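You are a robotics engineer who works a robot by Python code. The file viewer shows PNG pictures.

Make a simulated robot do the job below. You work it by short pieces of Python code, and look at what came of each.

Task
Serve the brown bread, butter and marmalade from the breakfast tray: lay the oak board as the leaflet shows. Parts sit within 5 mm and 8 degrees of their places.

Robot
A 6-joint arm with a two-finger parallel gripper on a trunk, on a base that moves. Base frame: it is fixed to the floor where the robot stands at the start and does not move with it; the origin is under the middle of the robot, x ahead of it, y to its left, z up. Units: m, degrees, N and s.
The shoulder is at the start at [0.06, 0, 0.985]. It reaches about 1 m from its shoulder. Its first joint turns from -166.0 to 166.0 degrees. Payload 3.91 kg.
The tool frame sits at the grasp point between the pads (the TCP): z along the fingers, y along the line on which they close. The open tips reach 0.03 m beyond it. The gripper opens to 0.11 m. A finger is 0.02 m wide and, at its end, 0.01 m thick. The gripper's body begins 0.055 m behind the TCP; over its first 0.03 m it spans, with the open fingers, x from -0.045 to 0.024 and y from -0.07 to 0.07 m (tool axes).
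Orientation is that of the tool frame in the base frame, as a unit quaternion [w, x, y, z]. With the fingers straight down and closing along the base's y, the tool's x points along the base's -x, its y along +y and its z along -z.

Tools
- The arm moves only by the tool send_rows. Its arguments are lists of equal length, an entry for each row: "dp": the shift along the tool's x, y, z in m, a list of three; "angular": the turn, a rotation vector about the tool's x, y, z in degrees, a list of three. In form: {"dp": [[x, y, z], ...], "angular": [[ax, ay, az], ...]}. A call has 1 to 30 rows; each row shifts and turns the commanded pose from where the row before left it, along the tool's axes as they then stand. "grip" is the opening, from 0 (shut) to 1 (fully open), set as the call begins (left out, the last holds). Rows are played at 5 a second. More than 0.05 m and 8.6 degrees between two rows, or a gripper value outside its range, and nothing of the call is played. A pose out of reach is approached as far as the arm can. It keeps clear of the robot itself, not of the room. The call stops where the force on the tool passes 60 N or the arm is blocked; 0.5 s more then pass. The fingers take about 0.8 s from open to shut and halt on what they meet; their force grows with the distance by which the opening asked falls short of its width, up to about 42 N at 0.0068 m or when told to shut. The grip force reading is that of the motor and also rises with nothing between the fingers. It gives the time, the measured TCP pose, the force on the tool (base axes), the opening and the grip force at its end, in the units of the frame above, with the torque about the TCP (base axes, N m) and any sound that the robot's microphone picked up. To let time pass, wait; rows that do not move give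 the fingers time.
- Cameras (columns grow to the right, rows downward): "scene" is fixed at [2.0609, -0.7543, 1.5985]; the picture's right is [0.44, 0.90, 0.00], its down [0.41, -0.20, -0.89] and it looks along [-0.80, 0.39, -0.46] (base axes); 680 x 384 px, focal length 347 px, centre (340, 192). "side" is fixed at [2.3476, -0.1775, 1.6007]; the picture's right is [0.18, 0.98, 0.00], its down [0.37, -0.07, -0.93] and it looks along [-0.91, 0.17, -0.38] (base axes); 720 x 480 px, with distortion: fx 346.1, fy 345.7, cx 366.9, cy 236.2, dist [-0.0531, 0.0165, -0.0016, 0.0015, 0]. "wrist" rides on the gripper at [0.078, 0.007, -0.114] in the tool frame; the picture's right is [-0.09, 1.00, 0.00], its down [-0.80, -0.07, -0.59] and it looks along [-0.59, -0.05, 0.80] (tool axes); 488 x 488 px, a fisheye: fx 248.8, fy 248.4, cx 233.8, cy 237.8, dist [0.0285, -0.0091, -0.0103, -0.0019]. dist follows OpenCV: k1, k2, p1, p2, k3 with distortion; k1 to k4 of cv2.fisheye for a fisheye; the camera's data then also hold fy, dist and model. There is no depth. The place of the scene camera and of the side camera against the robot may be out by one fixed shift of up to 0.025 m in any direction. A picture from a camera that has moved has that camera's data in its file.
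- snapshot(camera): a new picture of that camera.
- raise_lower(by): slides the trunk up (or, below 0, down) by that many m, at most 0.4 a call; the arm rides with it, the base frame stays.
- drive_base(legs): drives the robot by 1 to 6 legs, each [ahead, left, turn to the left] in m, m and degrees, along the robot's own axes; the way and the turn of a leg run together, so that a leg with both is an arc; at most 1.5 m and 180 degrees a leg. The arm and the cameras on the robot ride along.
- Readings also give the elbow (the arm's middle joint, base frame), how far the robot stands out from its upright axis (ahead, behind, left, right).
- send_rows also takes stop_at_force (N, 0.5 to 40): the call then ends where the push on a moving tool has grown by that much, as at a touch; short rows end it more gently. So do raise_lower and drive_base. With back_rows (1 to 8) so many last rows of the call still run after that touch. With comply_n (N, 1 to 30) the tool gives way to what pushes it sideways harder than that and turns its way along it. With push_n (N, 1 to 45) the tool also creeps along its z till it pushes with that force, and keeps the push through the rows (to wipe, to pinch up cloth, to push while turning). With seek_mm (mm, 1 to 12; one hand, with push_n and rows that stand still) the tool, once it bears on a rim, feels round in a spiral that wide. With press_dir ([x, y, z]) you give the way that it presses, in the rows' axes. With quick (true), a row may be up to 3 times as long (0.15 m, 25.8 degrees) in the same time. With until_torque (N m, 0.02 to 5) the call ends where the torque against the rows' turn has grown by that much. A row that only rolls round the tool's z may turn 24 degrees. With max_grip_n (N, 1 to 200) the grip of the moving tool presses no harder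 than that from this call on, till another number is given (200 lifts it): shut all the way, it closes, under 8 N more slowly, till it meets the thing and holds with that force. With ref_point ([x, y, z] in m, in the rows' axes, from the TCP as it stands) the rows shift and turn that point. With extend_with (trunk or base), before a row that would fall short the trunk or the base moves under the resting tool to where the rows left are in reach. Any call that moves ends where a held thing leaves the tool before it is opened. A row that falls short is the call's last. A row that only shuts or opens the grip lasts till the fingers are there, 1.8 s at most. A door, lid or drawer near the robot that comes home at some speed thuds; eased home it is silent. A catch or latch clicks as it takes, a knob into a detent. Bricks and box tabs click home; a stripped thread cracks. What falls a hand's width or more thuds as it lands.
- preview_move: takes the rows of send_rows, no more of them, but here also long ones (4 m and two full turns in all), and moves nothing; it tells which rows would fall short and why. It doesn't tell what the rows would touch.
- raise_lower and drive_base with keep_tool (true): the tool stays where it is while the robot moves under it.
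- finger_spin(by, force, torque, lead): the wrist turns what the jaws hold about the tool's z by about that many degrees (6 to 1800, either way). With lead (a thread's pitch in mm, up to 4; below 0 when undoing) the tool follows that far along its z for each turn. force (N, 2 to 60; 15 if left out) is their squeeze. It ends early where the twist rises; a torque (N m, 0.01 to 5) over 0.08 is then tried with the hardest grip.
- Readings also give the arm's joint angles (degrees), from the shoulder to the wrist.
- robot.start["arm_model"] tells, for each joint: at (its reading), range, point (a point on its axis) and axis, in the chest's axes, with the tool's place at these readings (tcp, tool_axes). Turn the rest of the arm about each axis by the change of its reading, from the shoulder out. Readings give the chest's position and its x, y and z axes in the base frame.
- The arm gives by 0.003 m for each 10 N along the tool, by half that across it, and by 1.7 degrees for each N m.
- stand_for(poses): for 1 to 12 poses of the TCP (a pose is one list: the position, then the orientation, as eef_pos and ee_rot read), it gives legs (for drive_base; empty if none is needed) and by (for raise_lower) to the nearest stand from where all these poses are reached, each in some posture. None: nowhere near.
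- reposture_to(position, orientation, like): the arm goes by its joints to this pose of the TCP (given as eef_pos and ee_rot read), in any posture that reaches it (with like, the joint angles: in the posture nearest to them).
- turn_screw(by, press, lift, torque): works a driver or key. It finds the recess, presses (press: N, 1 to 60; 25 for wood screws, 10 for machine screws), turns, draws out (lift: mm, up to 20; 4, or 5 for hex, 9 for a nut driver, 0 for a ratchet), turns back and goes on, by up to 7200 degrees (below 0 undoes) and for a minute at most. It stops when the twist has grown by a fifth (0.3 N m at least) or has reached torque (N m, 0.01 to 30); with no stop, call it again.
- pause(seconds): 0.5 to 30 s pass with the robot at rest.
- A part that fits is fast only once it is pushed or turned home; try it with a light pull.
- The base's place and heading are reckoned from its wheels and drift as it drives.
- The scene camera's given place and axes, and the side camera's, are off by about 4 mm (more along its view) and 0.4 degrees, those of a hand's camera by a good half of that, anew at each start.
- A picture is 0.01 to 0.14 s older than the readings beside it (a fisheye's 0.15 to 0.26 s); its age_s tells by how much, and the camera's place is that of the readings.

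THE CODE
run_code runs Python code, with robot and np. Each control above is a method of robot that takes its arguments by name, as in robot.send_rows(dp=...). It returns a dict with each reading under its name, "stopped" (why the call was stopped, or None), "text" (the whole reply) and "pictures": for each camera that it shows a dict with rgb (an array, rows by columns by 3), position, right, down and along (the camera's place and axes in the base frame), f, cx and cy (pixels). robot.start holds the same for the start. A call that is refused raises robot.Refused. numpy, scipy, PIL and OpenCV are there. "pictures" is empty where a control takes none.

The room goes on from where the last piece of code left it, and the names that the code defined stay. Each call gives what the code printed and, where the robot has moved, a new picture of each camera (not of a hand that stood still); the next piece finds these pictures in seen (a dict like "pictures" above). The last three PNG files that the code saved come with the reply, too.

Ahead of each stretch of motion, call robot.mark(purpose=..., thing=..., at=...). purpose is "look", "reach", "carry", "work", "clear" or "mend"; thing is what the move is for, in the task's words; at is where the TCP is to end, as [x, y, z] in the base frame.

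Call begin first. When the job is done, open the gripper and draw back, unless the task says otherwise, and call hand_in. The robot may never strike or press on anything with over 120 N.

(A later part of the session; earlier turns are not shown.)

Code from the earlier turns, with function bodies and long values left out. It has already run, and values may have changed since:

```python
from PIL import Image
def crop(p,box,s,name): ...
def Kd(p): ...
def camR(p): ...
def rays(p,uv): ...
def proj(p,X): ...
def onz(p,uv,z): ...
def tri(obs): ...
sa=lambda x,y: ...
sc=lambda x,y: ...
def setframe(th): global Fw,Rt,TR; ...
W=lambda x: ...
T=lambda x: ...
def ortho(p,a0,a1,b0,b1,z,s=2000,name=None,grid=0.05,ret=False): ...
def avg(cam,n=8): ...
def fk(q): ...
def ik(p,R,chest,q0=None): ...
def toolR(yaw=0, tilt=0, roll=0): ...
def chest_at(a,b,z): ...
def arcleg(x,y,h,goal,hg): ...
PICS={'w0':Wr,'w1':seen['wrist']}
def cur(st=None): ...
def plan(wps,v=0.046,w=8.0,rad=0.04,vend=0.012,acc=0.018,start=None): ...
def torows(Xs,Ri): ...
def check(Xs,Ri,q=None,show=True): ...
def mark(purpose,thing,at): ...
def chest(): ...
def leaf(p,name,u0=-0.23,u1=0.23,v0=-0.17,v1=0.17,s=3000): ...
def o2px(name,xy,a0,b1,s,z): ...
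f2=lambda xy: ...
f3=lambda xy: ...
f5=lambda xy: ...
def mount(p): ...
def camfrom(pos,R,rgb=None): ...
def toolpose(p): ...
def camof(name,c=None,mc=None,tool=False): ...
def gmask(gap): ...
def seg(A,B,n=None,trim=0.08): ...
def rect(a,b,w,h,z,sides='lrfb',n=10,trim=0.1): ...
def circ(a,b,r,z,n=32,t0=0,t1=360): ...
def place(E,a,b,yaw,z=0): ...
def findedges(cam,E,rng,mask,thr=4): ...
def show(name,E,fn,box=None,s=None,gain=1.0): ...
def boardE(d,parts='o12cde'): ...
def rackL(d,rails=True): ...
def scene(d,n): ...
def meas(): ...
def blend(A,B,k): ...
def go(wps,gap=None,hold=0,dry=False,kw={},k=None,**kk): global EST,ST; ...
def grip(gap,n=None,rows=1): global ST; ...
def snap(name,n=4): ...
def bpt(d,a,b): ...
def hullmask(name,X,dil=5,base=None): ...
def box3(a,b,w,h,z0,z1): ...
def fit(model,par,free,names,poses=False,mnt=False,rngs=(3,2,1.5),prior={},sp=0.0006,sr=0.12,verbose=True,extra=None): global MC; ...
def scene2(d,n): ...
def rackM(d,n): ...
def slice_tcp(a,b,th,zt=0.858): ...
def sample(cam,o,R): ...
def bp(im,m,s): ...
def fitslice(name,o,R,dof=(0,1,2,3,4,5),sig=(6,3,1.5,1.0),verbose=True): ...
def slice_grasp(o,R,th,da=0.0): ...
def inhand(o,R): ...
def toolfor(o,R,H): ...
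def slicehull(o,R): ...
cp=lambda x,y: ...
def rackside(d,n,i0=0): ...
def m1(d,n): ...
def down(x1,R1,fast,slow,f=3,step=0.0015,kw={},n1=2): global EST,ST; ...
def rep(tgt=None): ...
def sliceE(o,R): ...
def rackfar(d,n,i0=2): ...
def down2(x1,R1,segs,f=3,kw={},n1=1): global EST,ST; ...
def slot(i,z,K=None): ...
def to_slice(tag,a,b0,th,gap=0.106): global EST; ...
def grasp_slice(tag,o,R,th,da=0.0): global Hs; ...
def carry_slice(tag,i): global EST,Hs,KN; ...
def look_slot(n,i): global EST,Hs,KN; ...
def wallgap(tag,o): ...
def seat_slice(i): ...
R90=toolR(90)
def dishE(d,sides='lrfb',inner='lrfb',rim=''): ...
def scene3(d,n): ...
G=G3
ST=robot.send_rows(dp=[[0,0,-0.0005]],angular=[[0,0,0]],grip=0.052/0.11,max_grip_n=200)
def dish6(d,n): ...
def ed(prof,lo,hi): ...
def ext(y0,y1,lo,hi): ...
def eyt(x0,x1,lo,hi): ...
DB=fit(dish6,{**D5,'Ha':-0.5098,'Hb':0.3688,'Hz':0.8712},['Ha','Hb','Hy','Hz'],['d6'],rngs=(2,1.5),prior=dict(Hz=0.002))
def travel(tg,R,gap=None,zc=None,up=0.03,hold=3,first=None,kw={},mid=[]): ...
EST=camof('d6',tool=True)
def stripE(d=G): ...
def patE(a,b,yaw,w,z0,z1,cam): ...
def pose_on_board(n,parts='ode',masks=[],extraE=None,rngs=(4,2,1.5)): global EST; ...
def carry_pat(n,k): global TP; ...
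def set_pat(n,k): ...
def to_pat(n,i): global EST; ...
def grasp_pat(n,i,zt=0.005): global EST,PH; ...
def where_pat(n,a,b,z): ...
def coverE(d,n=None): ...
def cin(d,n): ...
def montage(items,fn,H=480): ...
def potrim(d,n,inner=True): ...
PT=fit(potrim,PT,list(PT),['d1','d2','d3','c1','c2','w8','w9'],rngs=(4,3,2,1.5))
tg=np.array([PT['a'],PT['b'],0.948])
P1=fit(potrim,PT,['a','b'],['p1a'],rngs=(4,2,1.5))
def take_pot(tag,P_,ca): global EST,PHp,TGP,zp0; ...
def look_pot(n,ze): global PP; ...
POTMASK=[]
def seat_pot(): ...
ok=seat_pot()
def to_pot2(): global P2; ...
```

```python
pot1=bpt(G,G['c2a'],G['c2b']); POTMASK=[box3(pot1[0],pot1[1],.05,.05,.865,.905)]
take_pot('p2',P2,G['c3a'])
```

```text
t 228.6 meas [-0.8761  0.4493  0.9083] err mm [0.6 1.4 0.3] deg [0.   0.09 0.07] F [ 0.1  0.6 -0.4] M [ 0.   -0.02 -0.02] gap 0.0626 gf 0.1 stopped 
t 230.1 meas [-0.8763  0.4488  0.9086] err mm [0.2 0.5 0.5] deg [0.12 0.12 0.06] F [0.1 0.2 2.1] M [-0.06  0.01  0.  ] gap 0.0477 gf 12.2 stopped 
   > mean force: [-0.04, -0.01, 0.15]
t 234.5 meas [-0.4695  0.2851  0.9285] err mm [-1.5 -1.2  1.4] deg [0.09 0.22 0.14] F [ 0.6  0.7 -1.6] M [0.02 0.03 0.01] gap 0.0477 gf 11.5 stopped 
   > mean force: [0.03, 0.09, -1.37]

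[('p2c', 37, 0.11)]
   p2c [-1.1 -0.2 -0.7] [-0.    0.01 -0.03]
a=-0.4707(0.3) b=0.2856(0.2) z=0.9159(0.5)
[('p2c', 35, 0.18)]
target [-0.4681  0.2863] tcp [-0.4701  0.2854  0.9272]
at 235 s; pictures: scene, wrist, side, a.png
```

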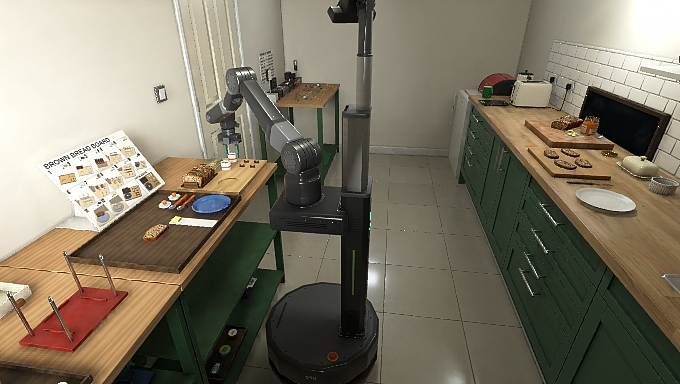

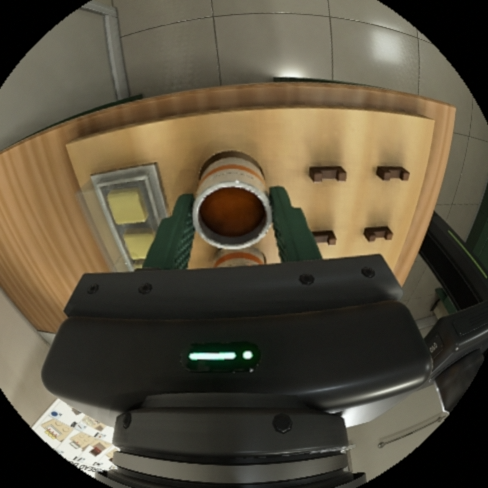

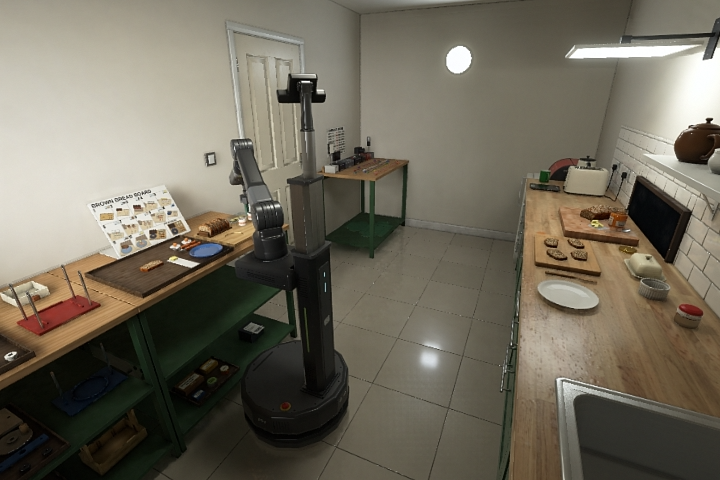

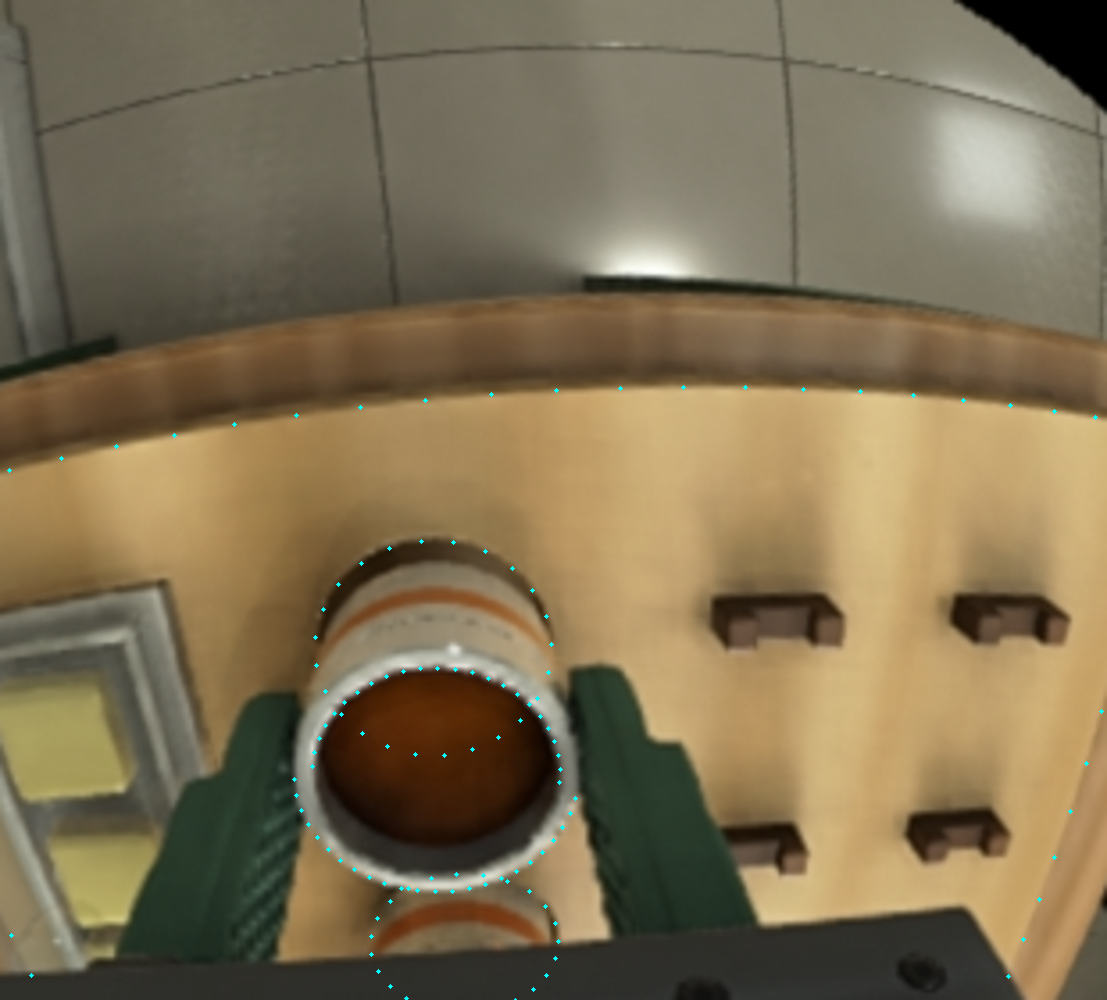

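```python
ok=seat_pot()
def lidE(d,n=None): return circ(d['a'],d['b'],G['Lr'],d['z'],36)
def to_lid(n,a,b):
    global LD
    tg=np.array([a,b,0.930]); mark('reach','marmalade pot lid',[tg[0],tg[1],0.899])
    x=EST[0]; go([(x+[0,0,0.038],EST[1])],vend=0.04)
    x=EST[0]; d=tg-x; d[2]=0; u=d/np.linalg.norm(d)
    go([(np.r_[(x+u*0.02)[:2],0.995],R90,0.04),(np.r_[(tg-u*0.02)[:2],0.995],R90,0.04),(tg,R90)],gap=0.032,hold=3)
    snap(n)
    LD=fit(lidE,dict(a=a,b=b,z=G['Lz']),['a','b'],[n],rngs=(4,2,1.5))
    show(n,lidE(LD),'a.png',box=(150,40,340,240))
if ok:
    mark('clear','marmalade pot',EST[0]+[0,0,0.05]); grip(0.060,n=200)
    to_lid('l1a',G['L1a'],G['L1b'])
```

```text
t 236.8 meas [-0.4663  0.2872  0.9148] err mm [0.4 0.5 5.6] deg [-0.01  0.12  0.05] F [-1.7  0.5  0.7] M [0.02 0.01 0.01] gap 0.0477 gf 12.1 stopped stopped in row 9: the force on the tool changed by as much as was asked; th
EST [-0.4668  0.2866  0.9136]
above pick height 0.006228794969225682
t 237.3 meas [-0.4661  0.2868  0.9147] err mm [0.7 0.2 1.1] deg [-0.03  0.15  0.05] F [ 0.3  0.1 -0.1] M [-0.02 -0.01 -0.02] gap 0.0598 gf 0.0 stopped 
   > mean force: [0.29, -0.44, 0.37]
t 238.2 meas [-0.4652  0.2863  0.9524] err mm [ 1.6 -0.3  0.8] deg [0.01 0.11 0.05] F [0.  0.1 0.3] M [-0.01  0.01  0.03] gap 0.0598 gf 0.1 stopped 
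t 242.5 meas [-0.947   0.3841  0.9301] err mm [0.4 0.9 0.1] deg [-0.06 -0.02  0.  ] F [1.  0.5 0.3] M [0.01 0.01 0.  ] gap 0.0317 gf 0.0 stopped 
   > mean force: [-0.1, -0.03, 0.07]
a=-0.9452(0.2) b=0.3824(0.2)
[('l1a', 27, 0.18)]
at 243 s; pictures: scene, wrist, side, a.png
```

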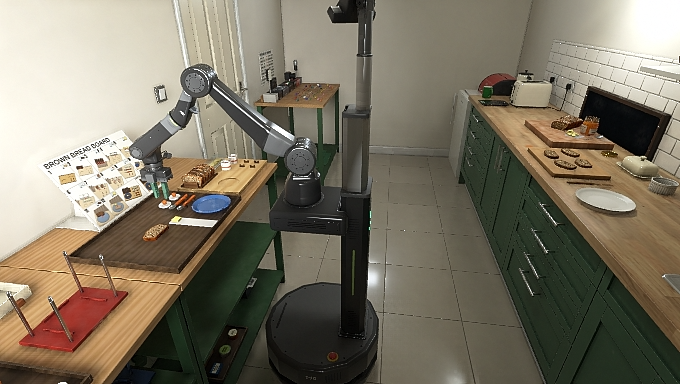

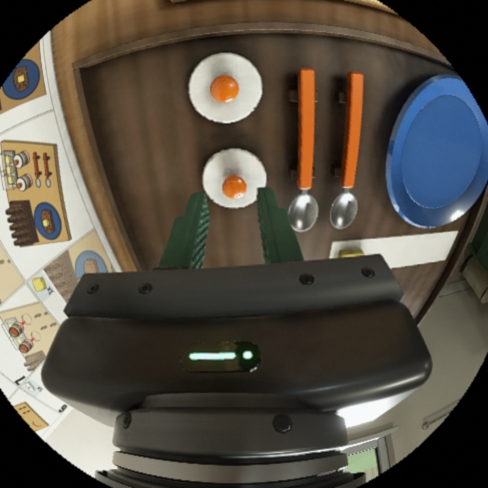

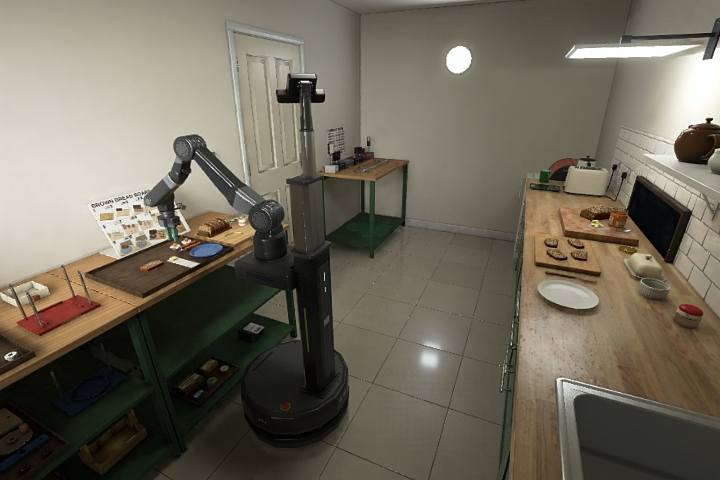

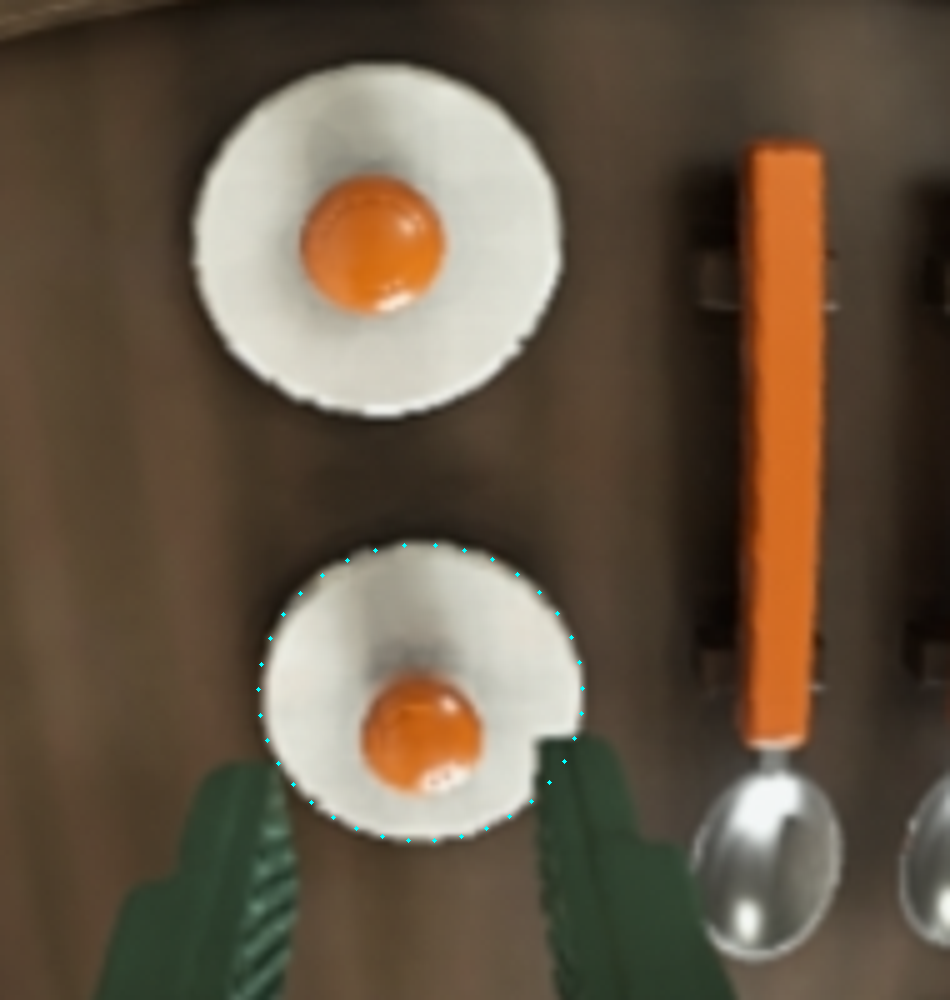

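```python
L2=fit(lambda d,n:np.vstack([circ(d['a'],d['b'],G['Lr'],d['z'],36),circ(d['a']+0.0703,d['b']-0.0005,G['Lr'],d['z'],36)]),LD,['a','b','z'],['l1a'],rngs=(2,1.5))
POTZ=PT['z']+0.006
def take_lid(tag,L_,pot):
    global LH,zl0
    tg=np.array([L_['a'],L_['b'],0.9015])
    go([(tg+[0,0,0.018],R90,0.005),(tg,R90)],kw=dict(stop_at_force=3),k=0.3)
    if ST['stopped']: return False
    grip(0,n=10,rows=2); zl0=meas()[0][2]
    if not 0.012<ST['finger_gap']<0.022: return False
    snap(tag+'b'); Lb=fit(lidE,L_,['a','b'],[tag+'b'],rngs=(3,2,1.5))
    LH=np.array([Lb['a'],Lb['b'],Lb['z']])-EST[0]; print('lid from TCP',LH)
    tg=np.r_[pot-LH[:2],EST[0][2]+(POTZ-0.858)+0.012]
    mark('carry','marmalade pot lid',tg-[0,0,0.017]); x=EST[0]
    go([([x[0],x[1],1.005],EST[1],0.04),([tg[0],tg[1],1.005],R90,0.03),(tg,R90)],hold=3)
    look_lid(tag+'c',pot); return True
def potfoot(d,n):
    return np.vstack([circ(d['a'],d['b'],d['ro'],d['z'],20,-75,75)])
def look_lid(n,pot):
    global LP,PQ
    snap(n); c=EST[0]+LH
    pose_on_board(n,parts='o',masks=[box3(c[0],c[1],.054,.054,.865,c[2]),box3(DB['Ha'],DB['Hb'],.13,.06,.87,.90)]+POTMASK,extraE=np.vstack([dishE(DB,'rf','','')]))
    c=EST[0]+LH
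    LP=fit(lidE,dict(a=c[0],b=c[1],z=c[2]),['a','b'],[n],rngs=(3,2,1.5)); print('predicted lid',c,'pot',pot)
    E=[lidE(LP),circ(pot[0],pot[1],PT['ro'],POTZ,24,-90,90),circ(pot[0],pot[1],G['c2r'],G['Bz'],24,-90,90),boardE(G,'o')]
    show(n,np.vstack(E),'a.png',box=(100,0,380,270))
pot2=bpt(G,G['c3a'],G['c2b']); POTMASK=[box3(p_[0],p_[1],.05,.05,.865,.905) for p_ in(pot1,pot2)]
take_lid('l1',L2,pot1)
```

```text
a=-0.9463(0.1) b=0.3824(0.1) z=0.8644(0.4)
[('l1a', 63, 0.23)]
t 244.1 meas [-0.9466  0.383   0.9006] err mm [-0.3  0.7 -0.9] deg [-0.06  0.02 -0.01] F [-0.4  0.3  0.2] M [-0.02  0.01  0.03] gap 0.0317 gf 0.1 stopped 
t 245.8 meas [-0.9464  0.3831  0.9009] err mm [-0.   0.6 -0.3] deg [0.   0.   0.05] F [ 0.6 -1.5  1.7] M [-0.03  0.01  0.03] gap 0.0167 gf 10.0 stopped 
   > mean force: [0.27, 0.38, 0.68]
a=-0.9478(0.2) b=0.3827(0.2)
[('l1b', 20, 0.22)]
lid from TCP [-0.0014  0.0001 -0.0369]
t 249.9 meas [-0.5488  0.2865  0.9588] err mm [1.6 0.3 0.5] deg [0.05 0.09 0.04] F [ 0.  -0.2 -1.1] M [-0.02  0.01 -0.03] gap 0.0167 gf 11.1 stopped 
   > mean force: [0.01, -0.12, -0.57]

[('l1c', 39, 0.06)]
   l1c [ 0.2 -0.7 -0.1] [-0.01  0.02 -0.  ]
a=-0.5506(0.2) b=0.2856(0.2)
[('l1c', 21, 0.36)]
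predicted lid [-0.5507  0.2857  0.9217] pot [-0.5518  0.2863]
at 250 s; pictures: scene, wrist, side, a.png
```

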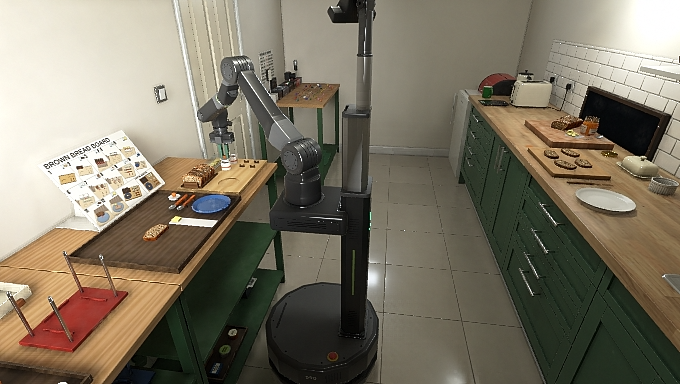

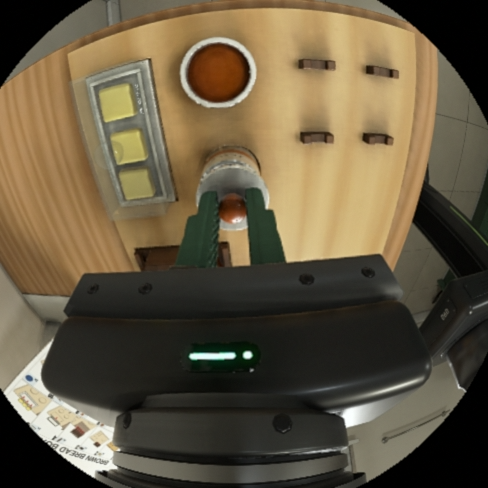

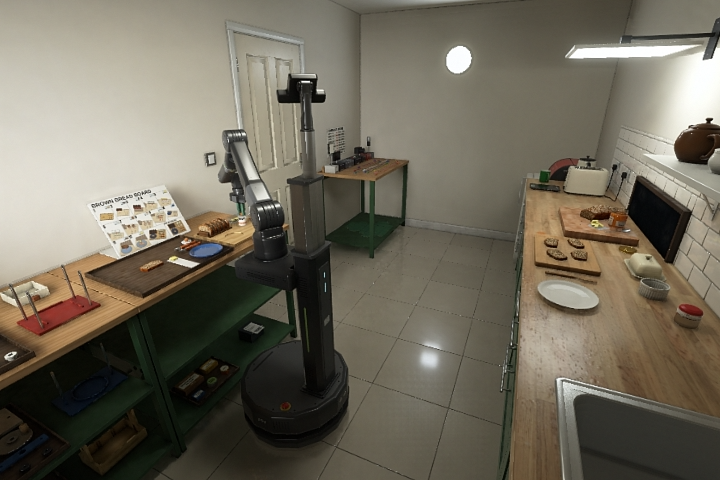

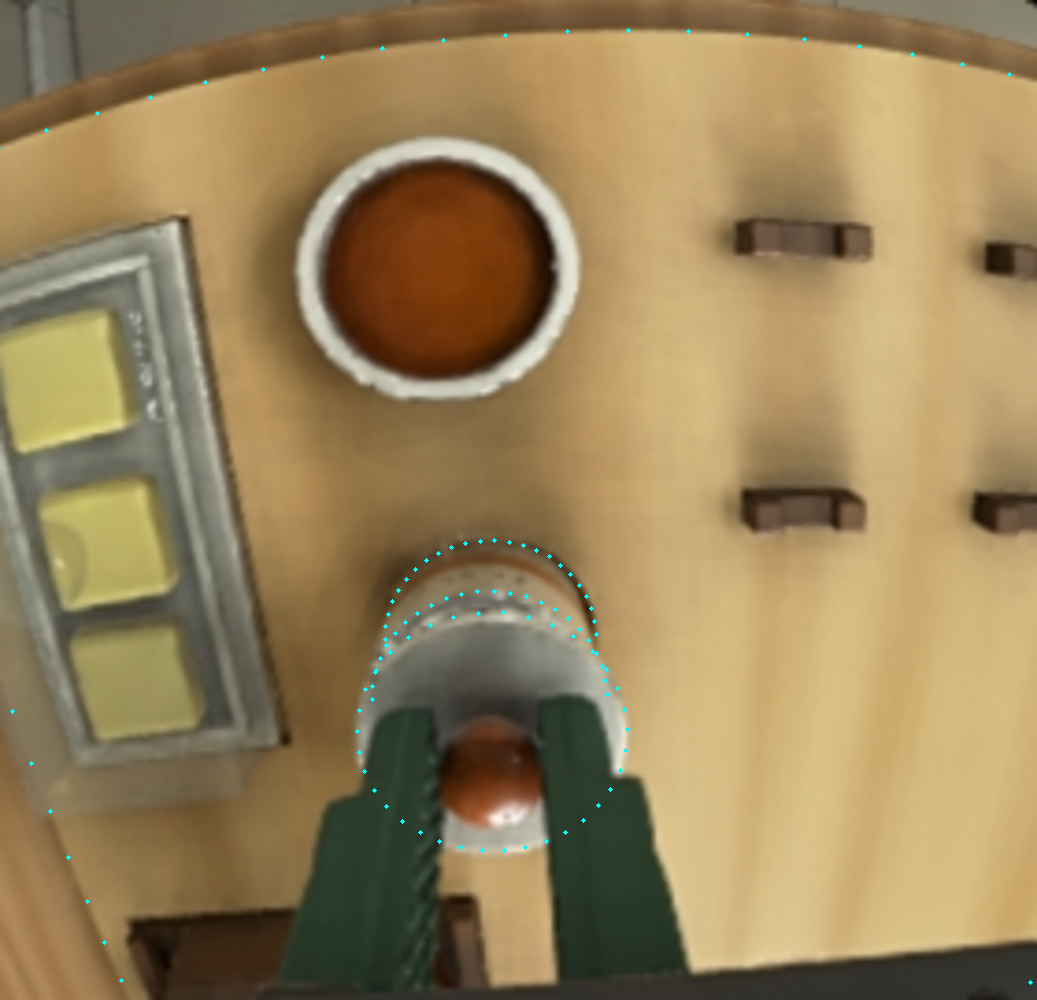

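```python
Q2=fit(lambda d,n:np.vstack([circ(d['a'],d['b'],PT['ro'],d['z'],36),circ(d['a'],d['b'],PT['ri'],d['z'],36)]),dict(a=pot2[0],b=pot2[1],z=POTZ),['a','b','z'],['l1c'],rngs=(3,2,1.5))
print('recess 2',pot2)
ortho(camof('l1c'),-0.59,-0.43,0.25,0.325,POTZ,8500,'a.png',grid=0.01)
ortho(camof('p2c'),-0.59,-0.43,0.25,0.325,0.8697,8500,'b.png',grid=0.01)
ortho(camof('l1c'),-0.59,-0.43,0.25,0.325,0.8697,8500,'c.png',grid=0.01);
```

```text
a=-0.4670(0.1) b=0.2872(0.1) z=0.9029(0.6)
[('l1c', 72, 0.33)]
recess 2 [-0.4681  0.2863]
at 250 s; pictures: a.png, b.png, c.png
```

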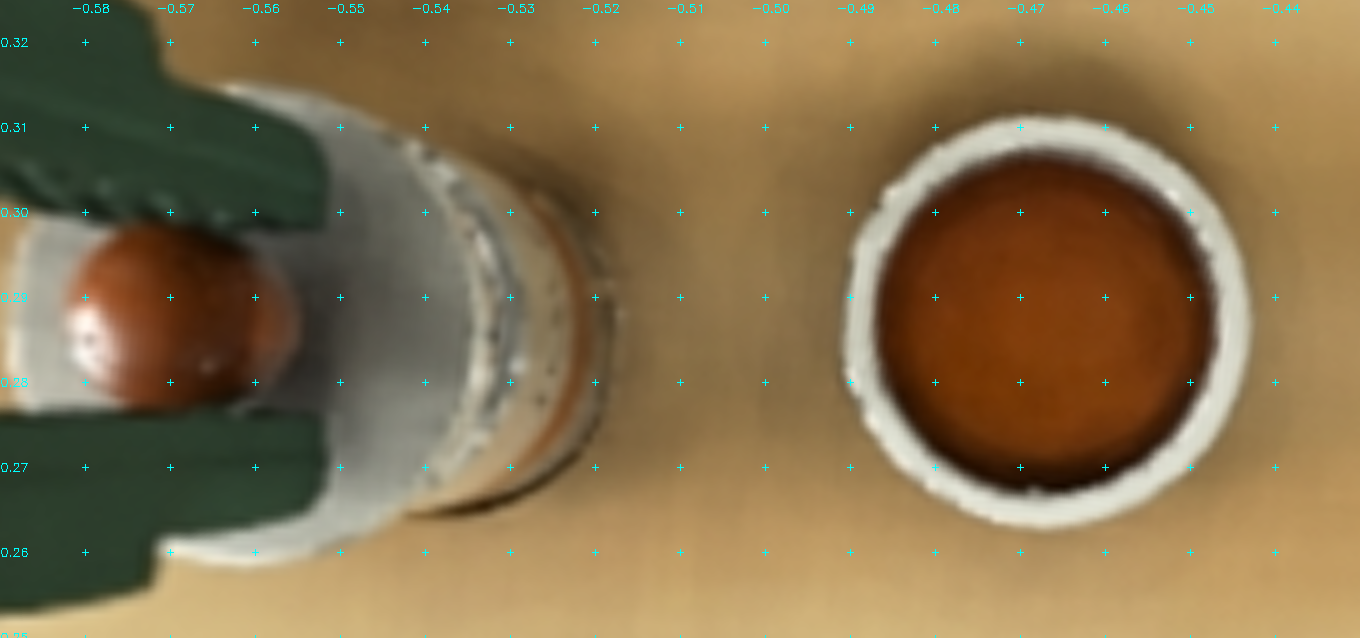

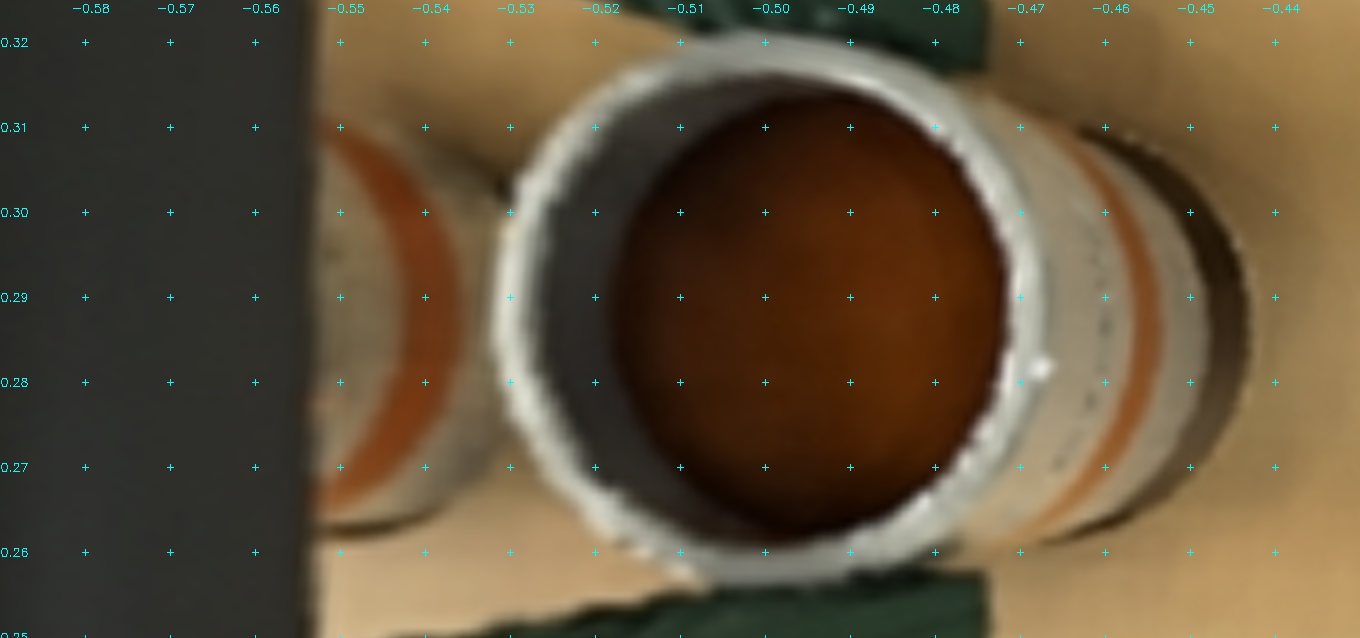

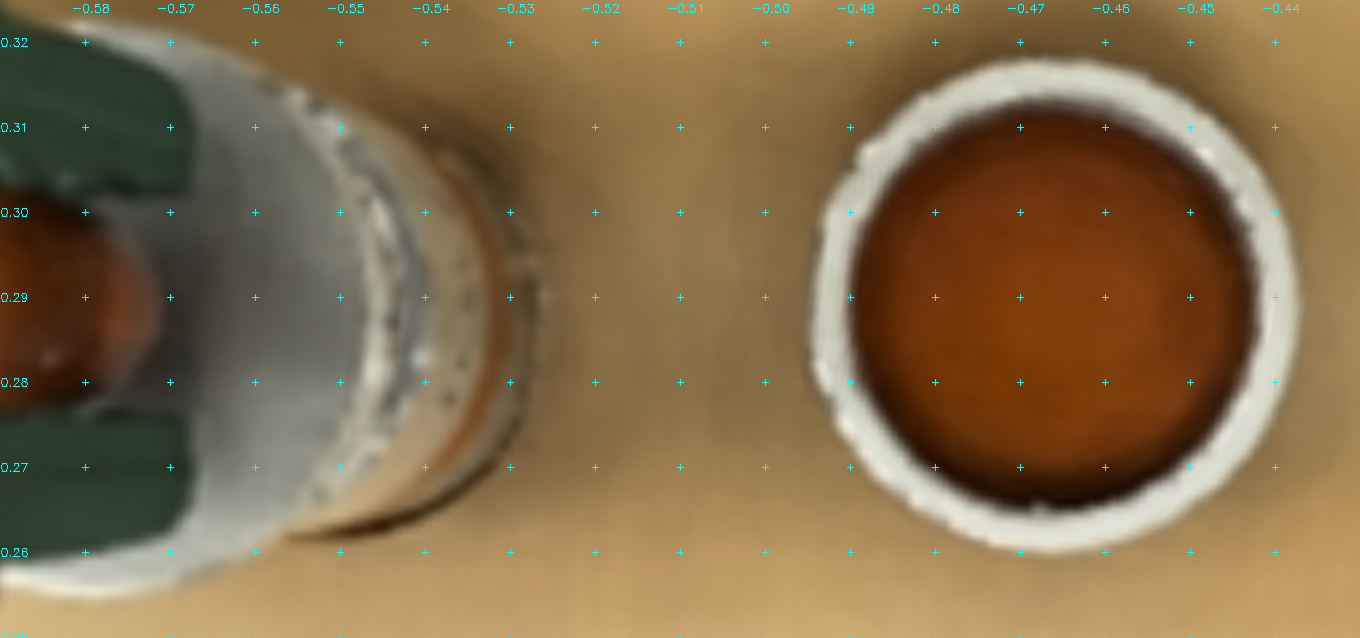

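```python
def seat_lid(pot):
    x1=EST[0]+[pot[0]-LP['a']+0.0006,pot[1]-LP['b']+0.0004,-0.005]
    down2(x1,EST[1],[(0.016,0.002)],f=2.5,n1=2)
    h=0.858+meas()[0][2]-zl0-POTZ; print('lid underside relative to the rim',h); return h
h=seat_lid([-0.5520,0.2867])
```

```text
t 252.4 meas [-0.5505  0.2866  0.943 ] err mm [-0.4 -0.5  5.4] deg [0.03 0.05 0.01] F [ 0.1  0.8 -0.3] M [-0.01 -0.01 -0.02] gap 0.0167 gf 10.2 stopped stopped in row 10: the force on the tool changed by as much as was asked; t
EST [-0.55    0.2871  0.9427]
lid underside relative to the rim -0.0030386661133351422
at 252 s; pictures: scene, wrist, side
```

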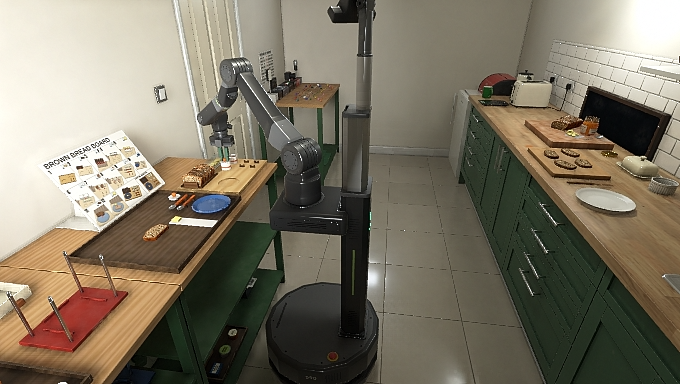

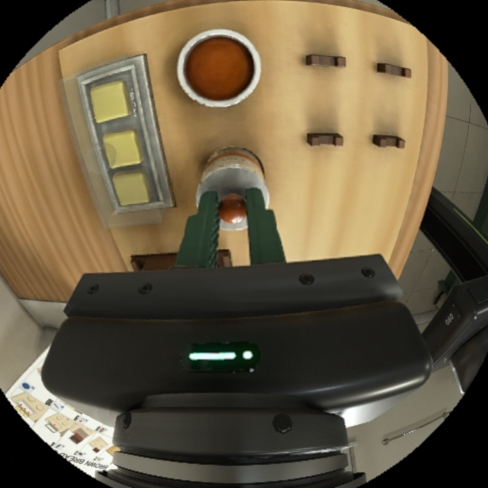

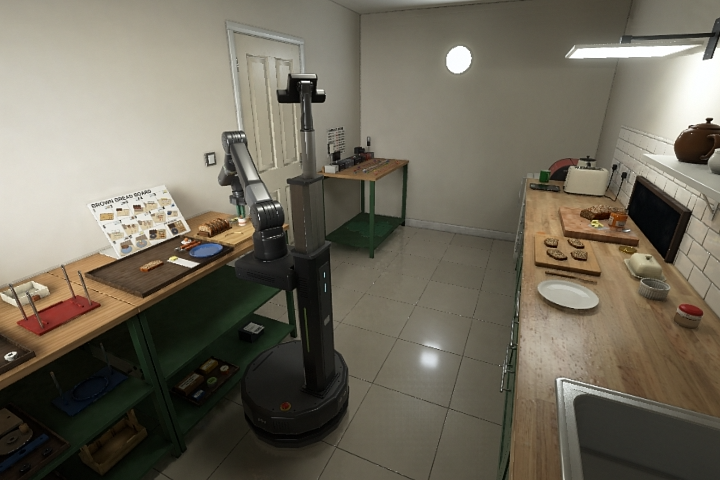

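```python
mark('clear','marmalade pot lid',EST[0]+[0,0,0.04]); grip(0.032,n=200)
tg=np.array([G['L2a']+0.001,G['L2b'],0.930]); mark('reach','marmalade pot lid',[tg[0],tg[1],0.9015])
travel(tg,R90,zc=1.0,up=0.025)
snap('l2a')
LD=fit(lidE,dict(a=tg[0],b=tg[1],z=0.8648),['a','b'],['l2a'],rngs=(4,2,1.5))
show('l2a',lidE(LD),'b.png',box=(150,40,340,240))
take_lid('l2',LD,np.array([Q2['a'],Q2['b']]))
```

```text
t 253.2 meas [-0.5503  0.2864  0.9429] err mm [-0.2 -0.8  0.2] deg [-0.05  0.07  0.01] F [0.3 0.4 0.5] M [-0.02  0.01  0.02] gap 0.032 gf 0.0 stopped 
   > mean force: [-0.02, -0.12, 0.29]
t 256.8 meas [-0.8766  0.3828  0.9301] err mm [-0.6  0.2  0.1] deg [-0.04  0.11  0.03] F [ 0.2 -0.3 -0.3] M [ 0.02 -0.01 -0.02] gap 0.032 gf 0.0 stopped 
   > mean force: [-0.2, 0.11, -0.12]
a=-0.8757(0.2) b=0.3826(0.2)
[('l2a', 27, 0.2)]
t 258.4 meas [-0.8756  0.3828  0.9015] err mm [0.1 0.2 0. ] deg [-0.06  0.1   0.04] F [-1.2  0.2 -0.4] M [-0.02  0.01 -0.02] gap 0.032 gf 0.1 stopped 
t 260.1 meas [-0.8747  0.3827  0.9015] err mm [1.  0.1 0. ] deg [ 0.29 -0.39  0.07] F [ 0.7  0.6 -1.1] M [0.02 0.01 0.  ] gap 0.0172 gf 9.7 stopped 
   > mean force: [-0.25, -0.08, 0.04]
a=-0.8769(0.2) b=0.3829(0.2)
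[('l2b', 21, 0.15)]
lid from TCP [-0.0012  0.0002 -0.0367]
t 263.8 meas [-0.4654  0.2867  0.9592] err mm [ 0.4 -0.3  0.6] deg [ 0.27 -0.32  0.03] F [-0.6  0.3 -0.8] M [-0.02  0.01  0.01] gap 0.0172 gf 10.2 stopped 
   > mean force: [0.36, 0.03, -0.37]

[('l2c', 36, 0.06)]
   l2c [-2.4  0.1  0.5] [-0.    0.02 -0.02]
a=-0.4686(0.2) b=0.2870(0.2)
[('l2c', 20, 0.29)]
predicted lid [-0.4692  0.2871  0.9228] pot [-0.467   0.2872]
at 264 s; pictures: scene, wrist, side, b.png, a.png
```

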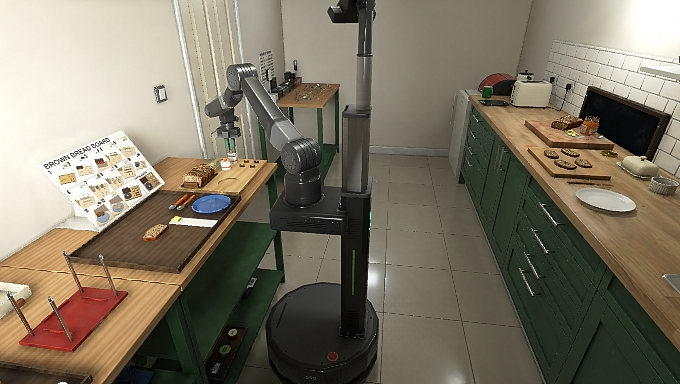

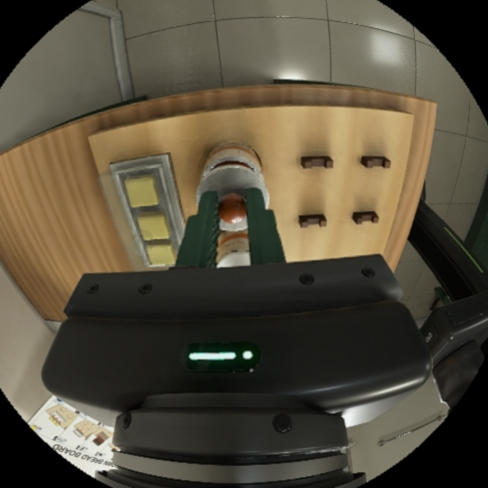

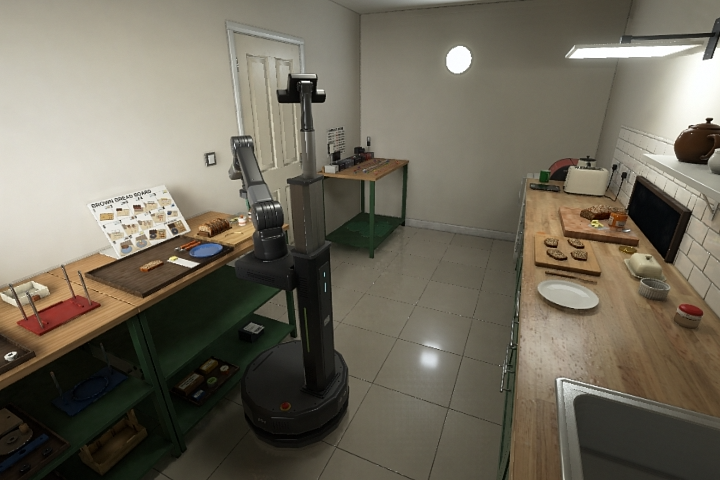

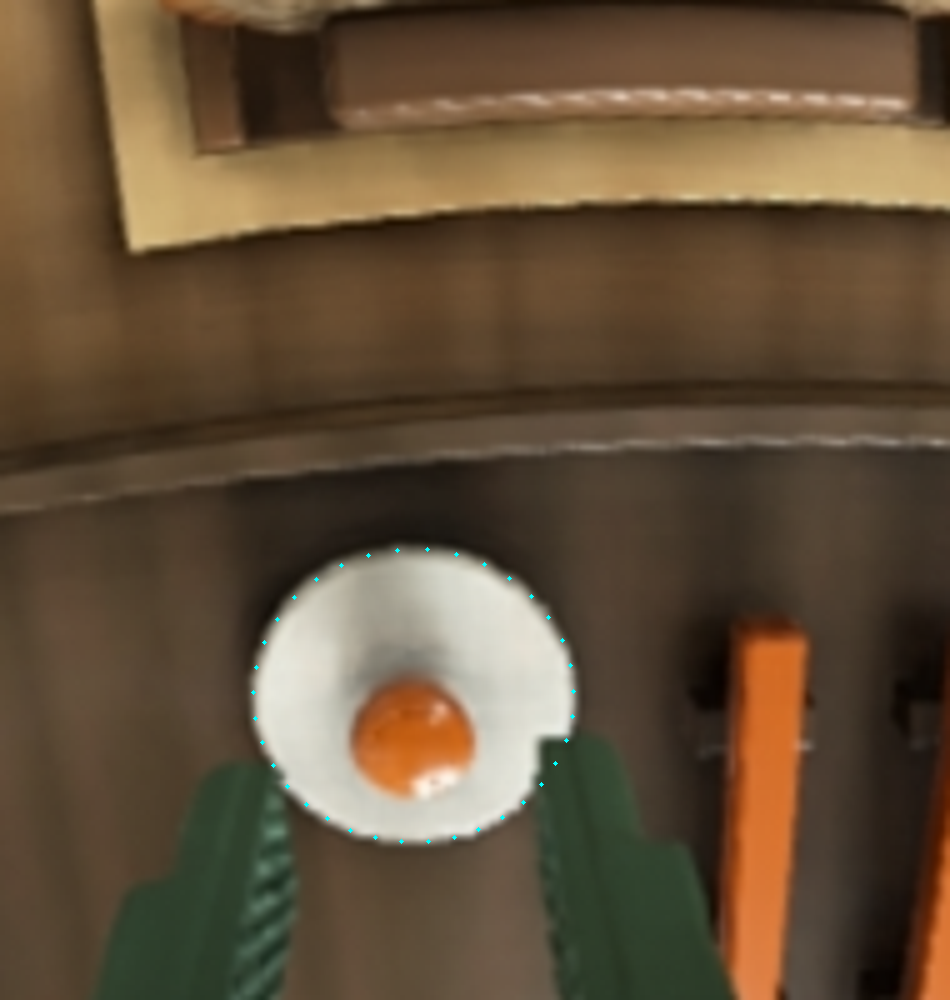

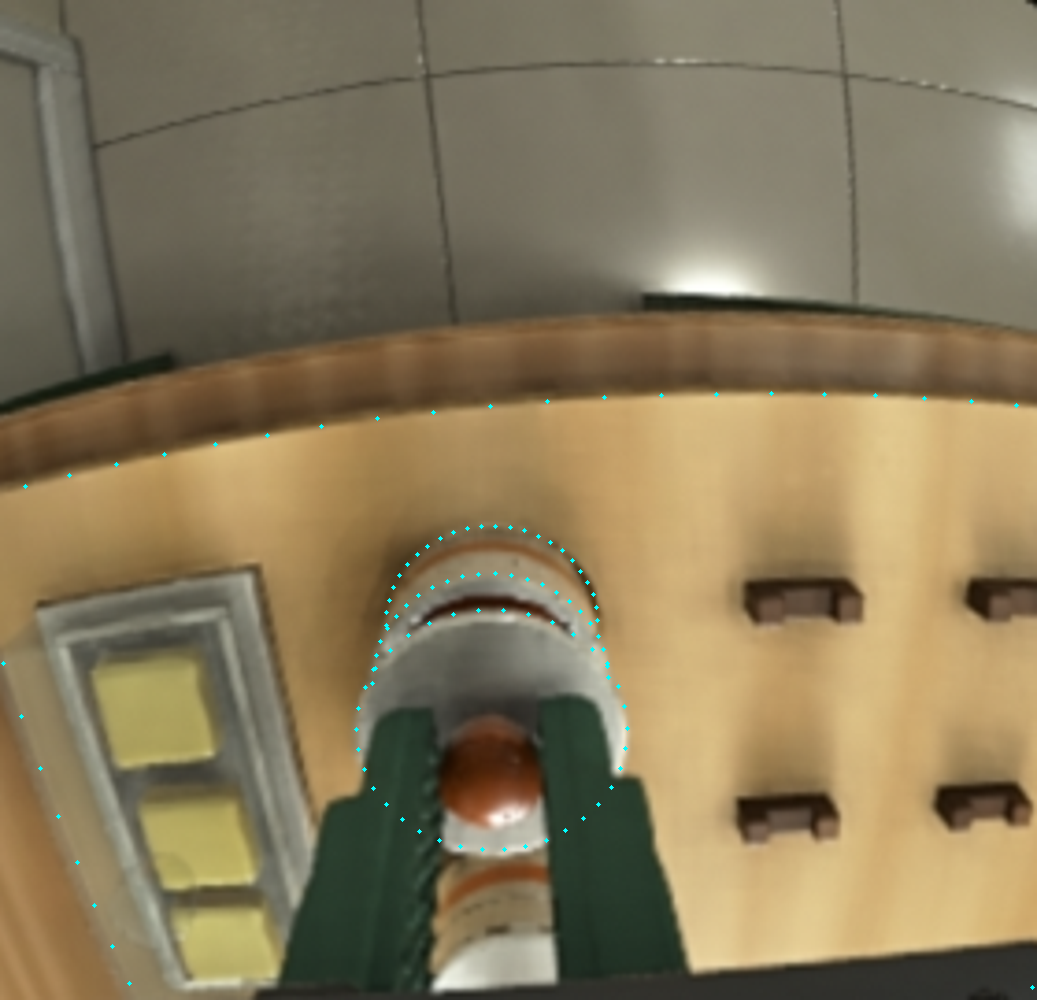

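```python
LP['a']=-0.4690
h=seat_lid([Q2['a'],Q2['b']])
ims=[ortho(camof(n_),-1.0,-0.85,0.275,0.35,0.877,4500,grid=0.01) for n_ in ['l1a','p1a','l2a','w2','w3','b3a']]
Image.fromarray(np.vstack([np.hstack(ims[i:i+2]) for i in(0,2,4)])).save('a.png')
ims=[ortho(camof(n_),-0.55,-0.44,0.135,0.24,0.882,4200,grid=0.01) for n_ in ['p1c','p2c','l1c','l2c','d4','w2']]
Image.fromarray(np.vstack([np.hstack(ims[i:i+3]) for i in(0,3)])).save('b.png')
leaf(PICS['w4'],'c.png',0.152,0.200,-0.132,-0.102,28000);
```

```text
t 266.1 meas [-0.4629  0.2857  0.9432] err mm [ 2.4 -1.9  4.8] deg [ 0.08 -0.06  0.08] F [-0.4 -1.   0.9] M [-0.03 -0.03  0.  ] gap 0.0172 gf 10.0 stopped stopped in row 9: the force on the tool changed by as much as was asked; th
EST [-0.4654  0.2876  0.9435]
lid underside relative to the rim -0.003439749270406356
at 266 s; pictures: scene, wrist, side, a.png, b.png, c.png
```

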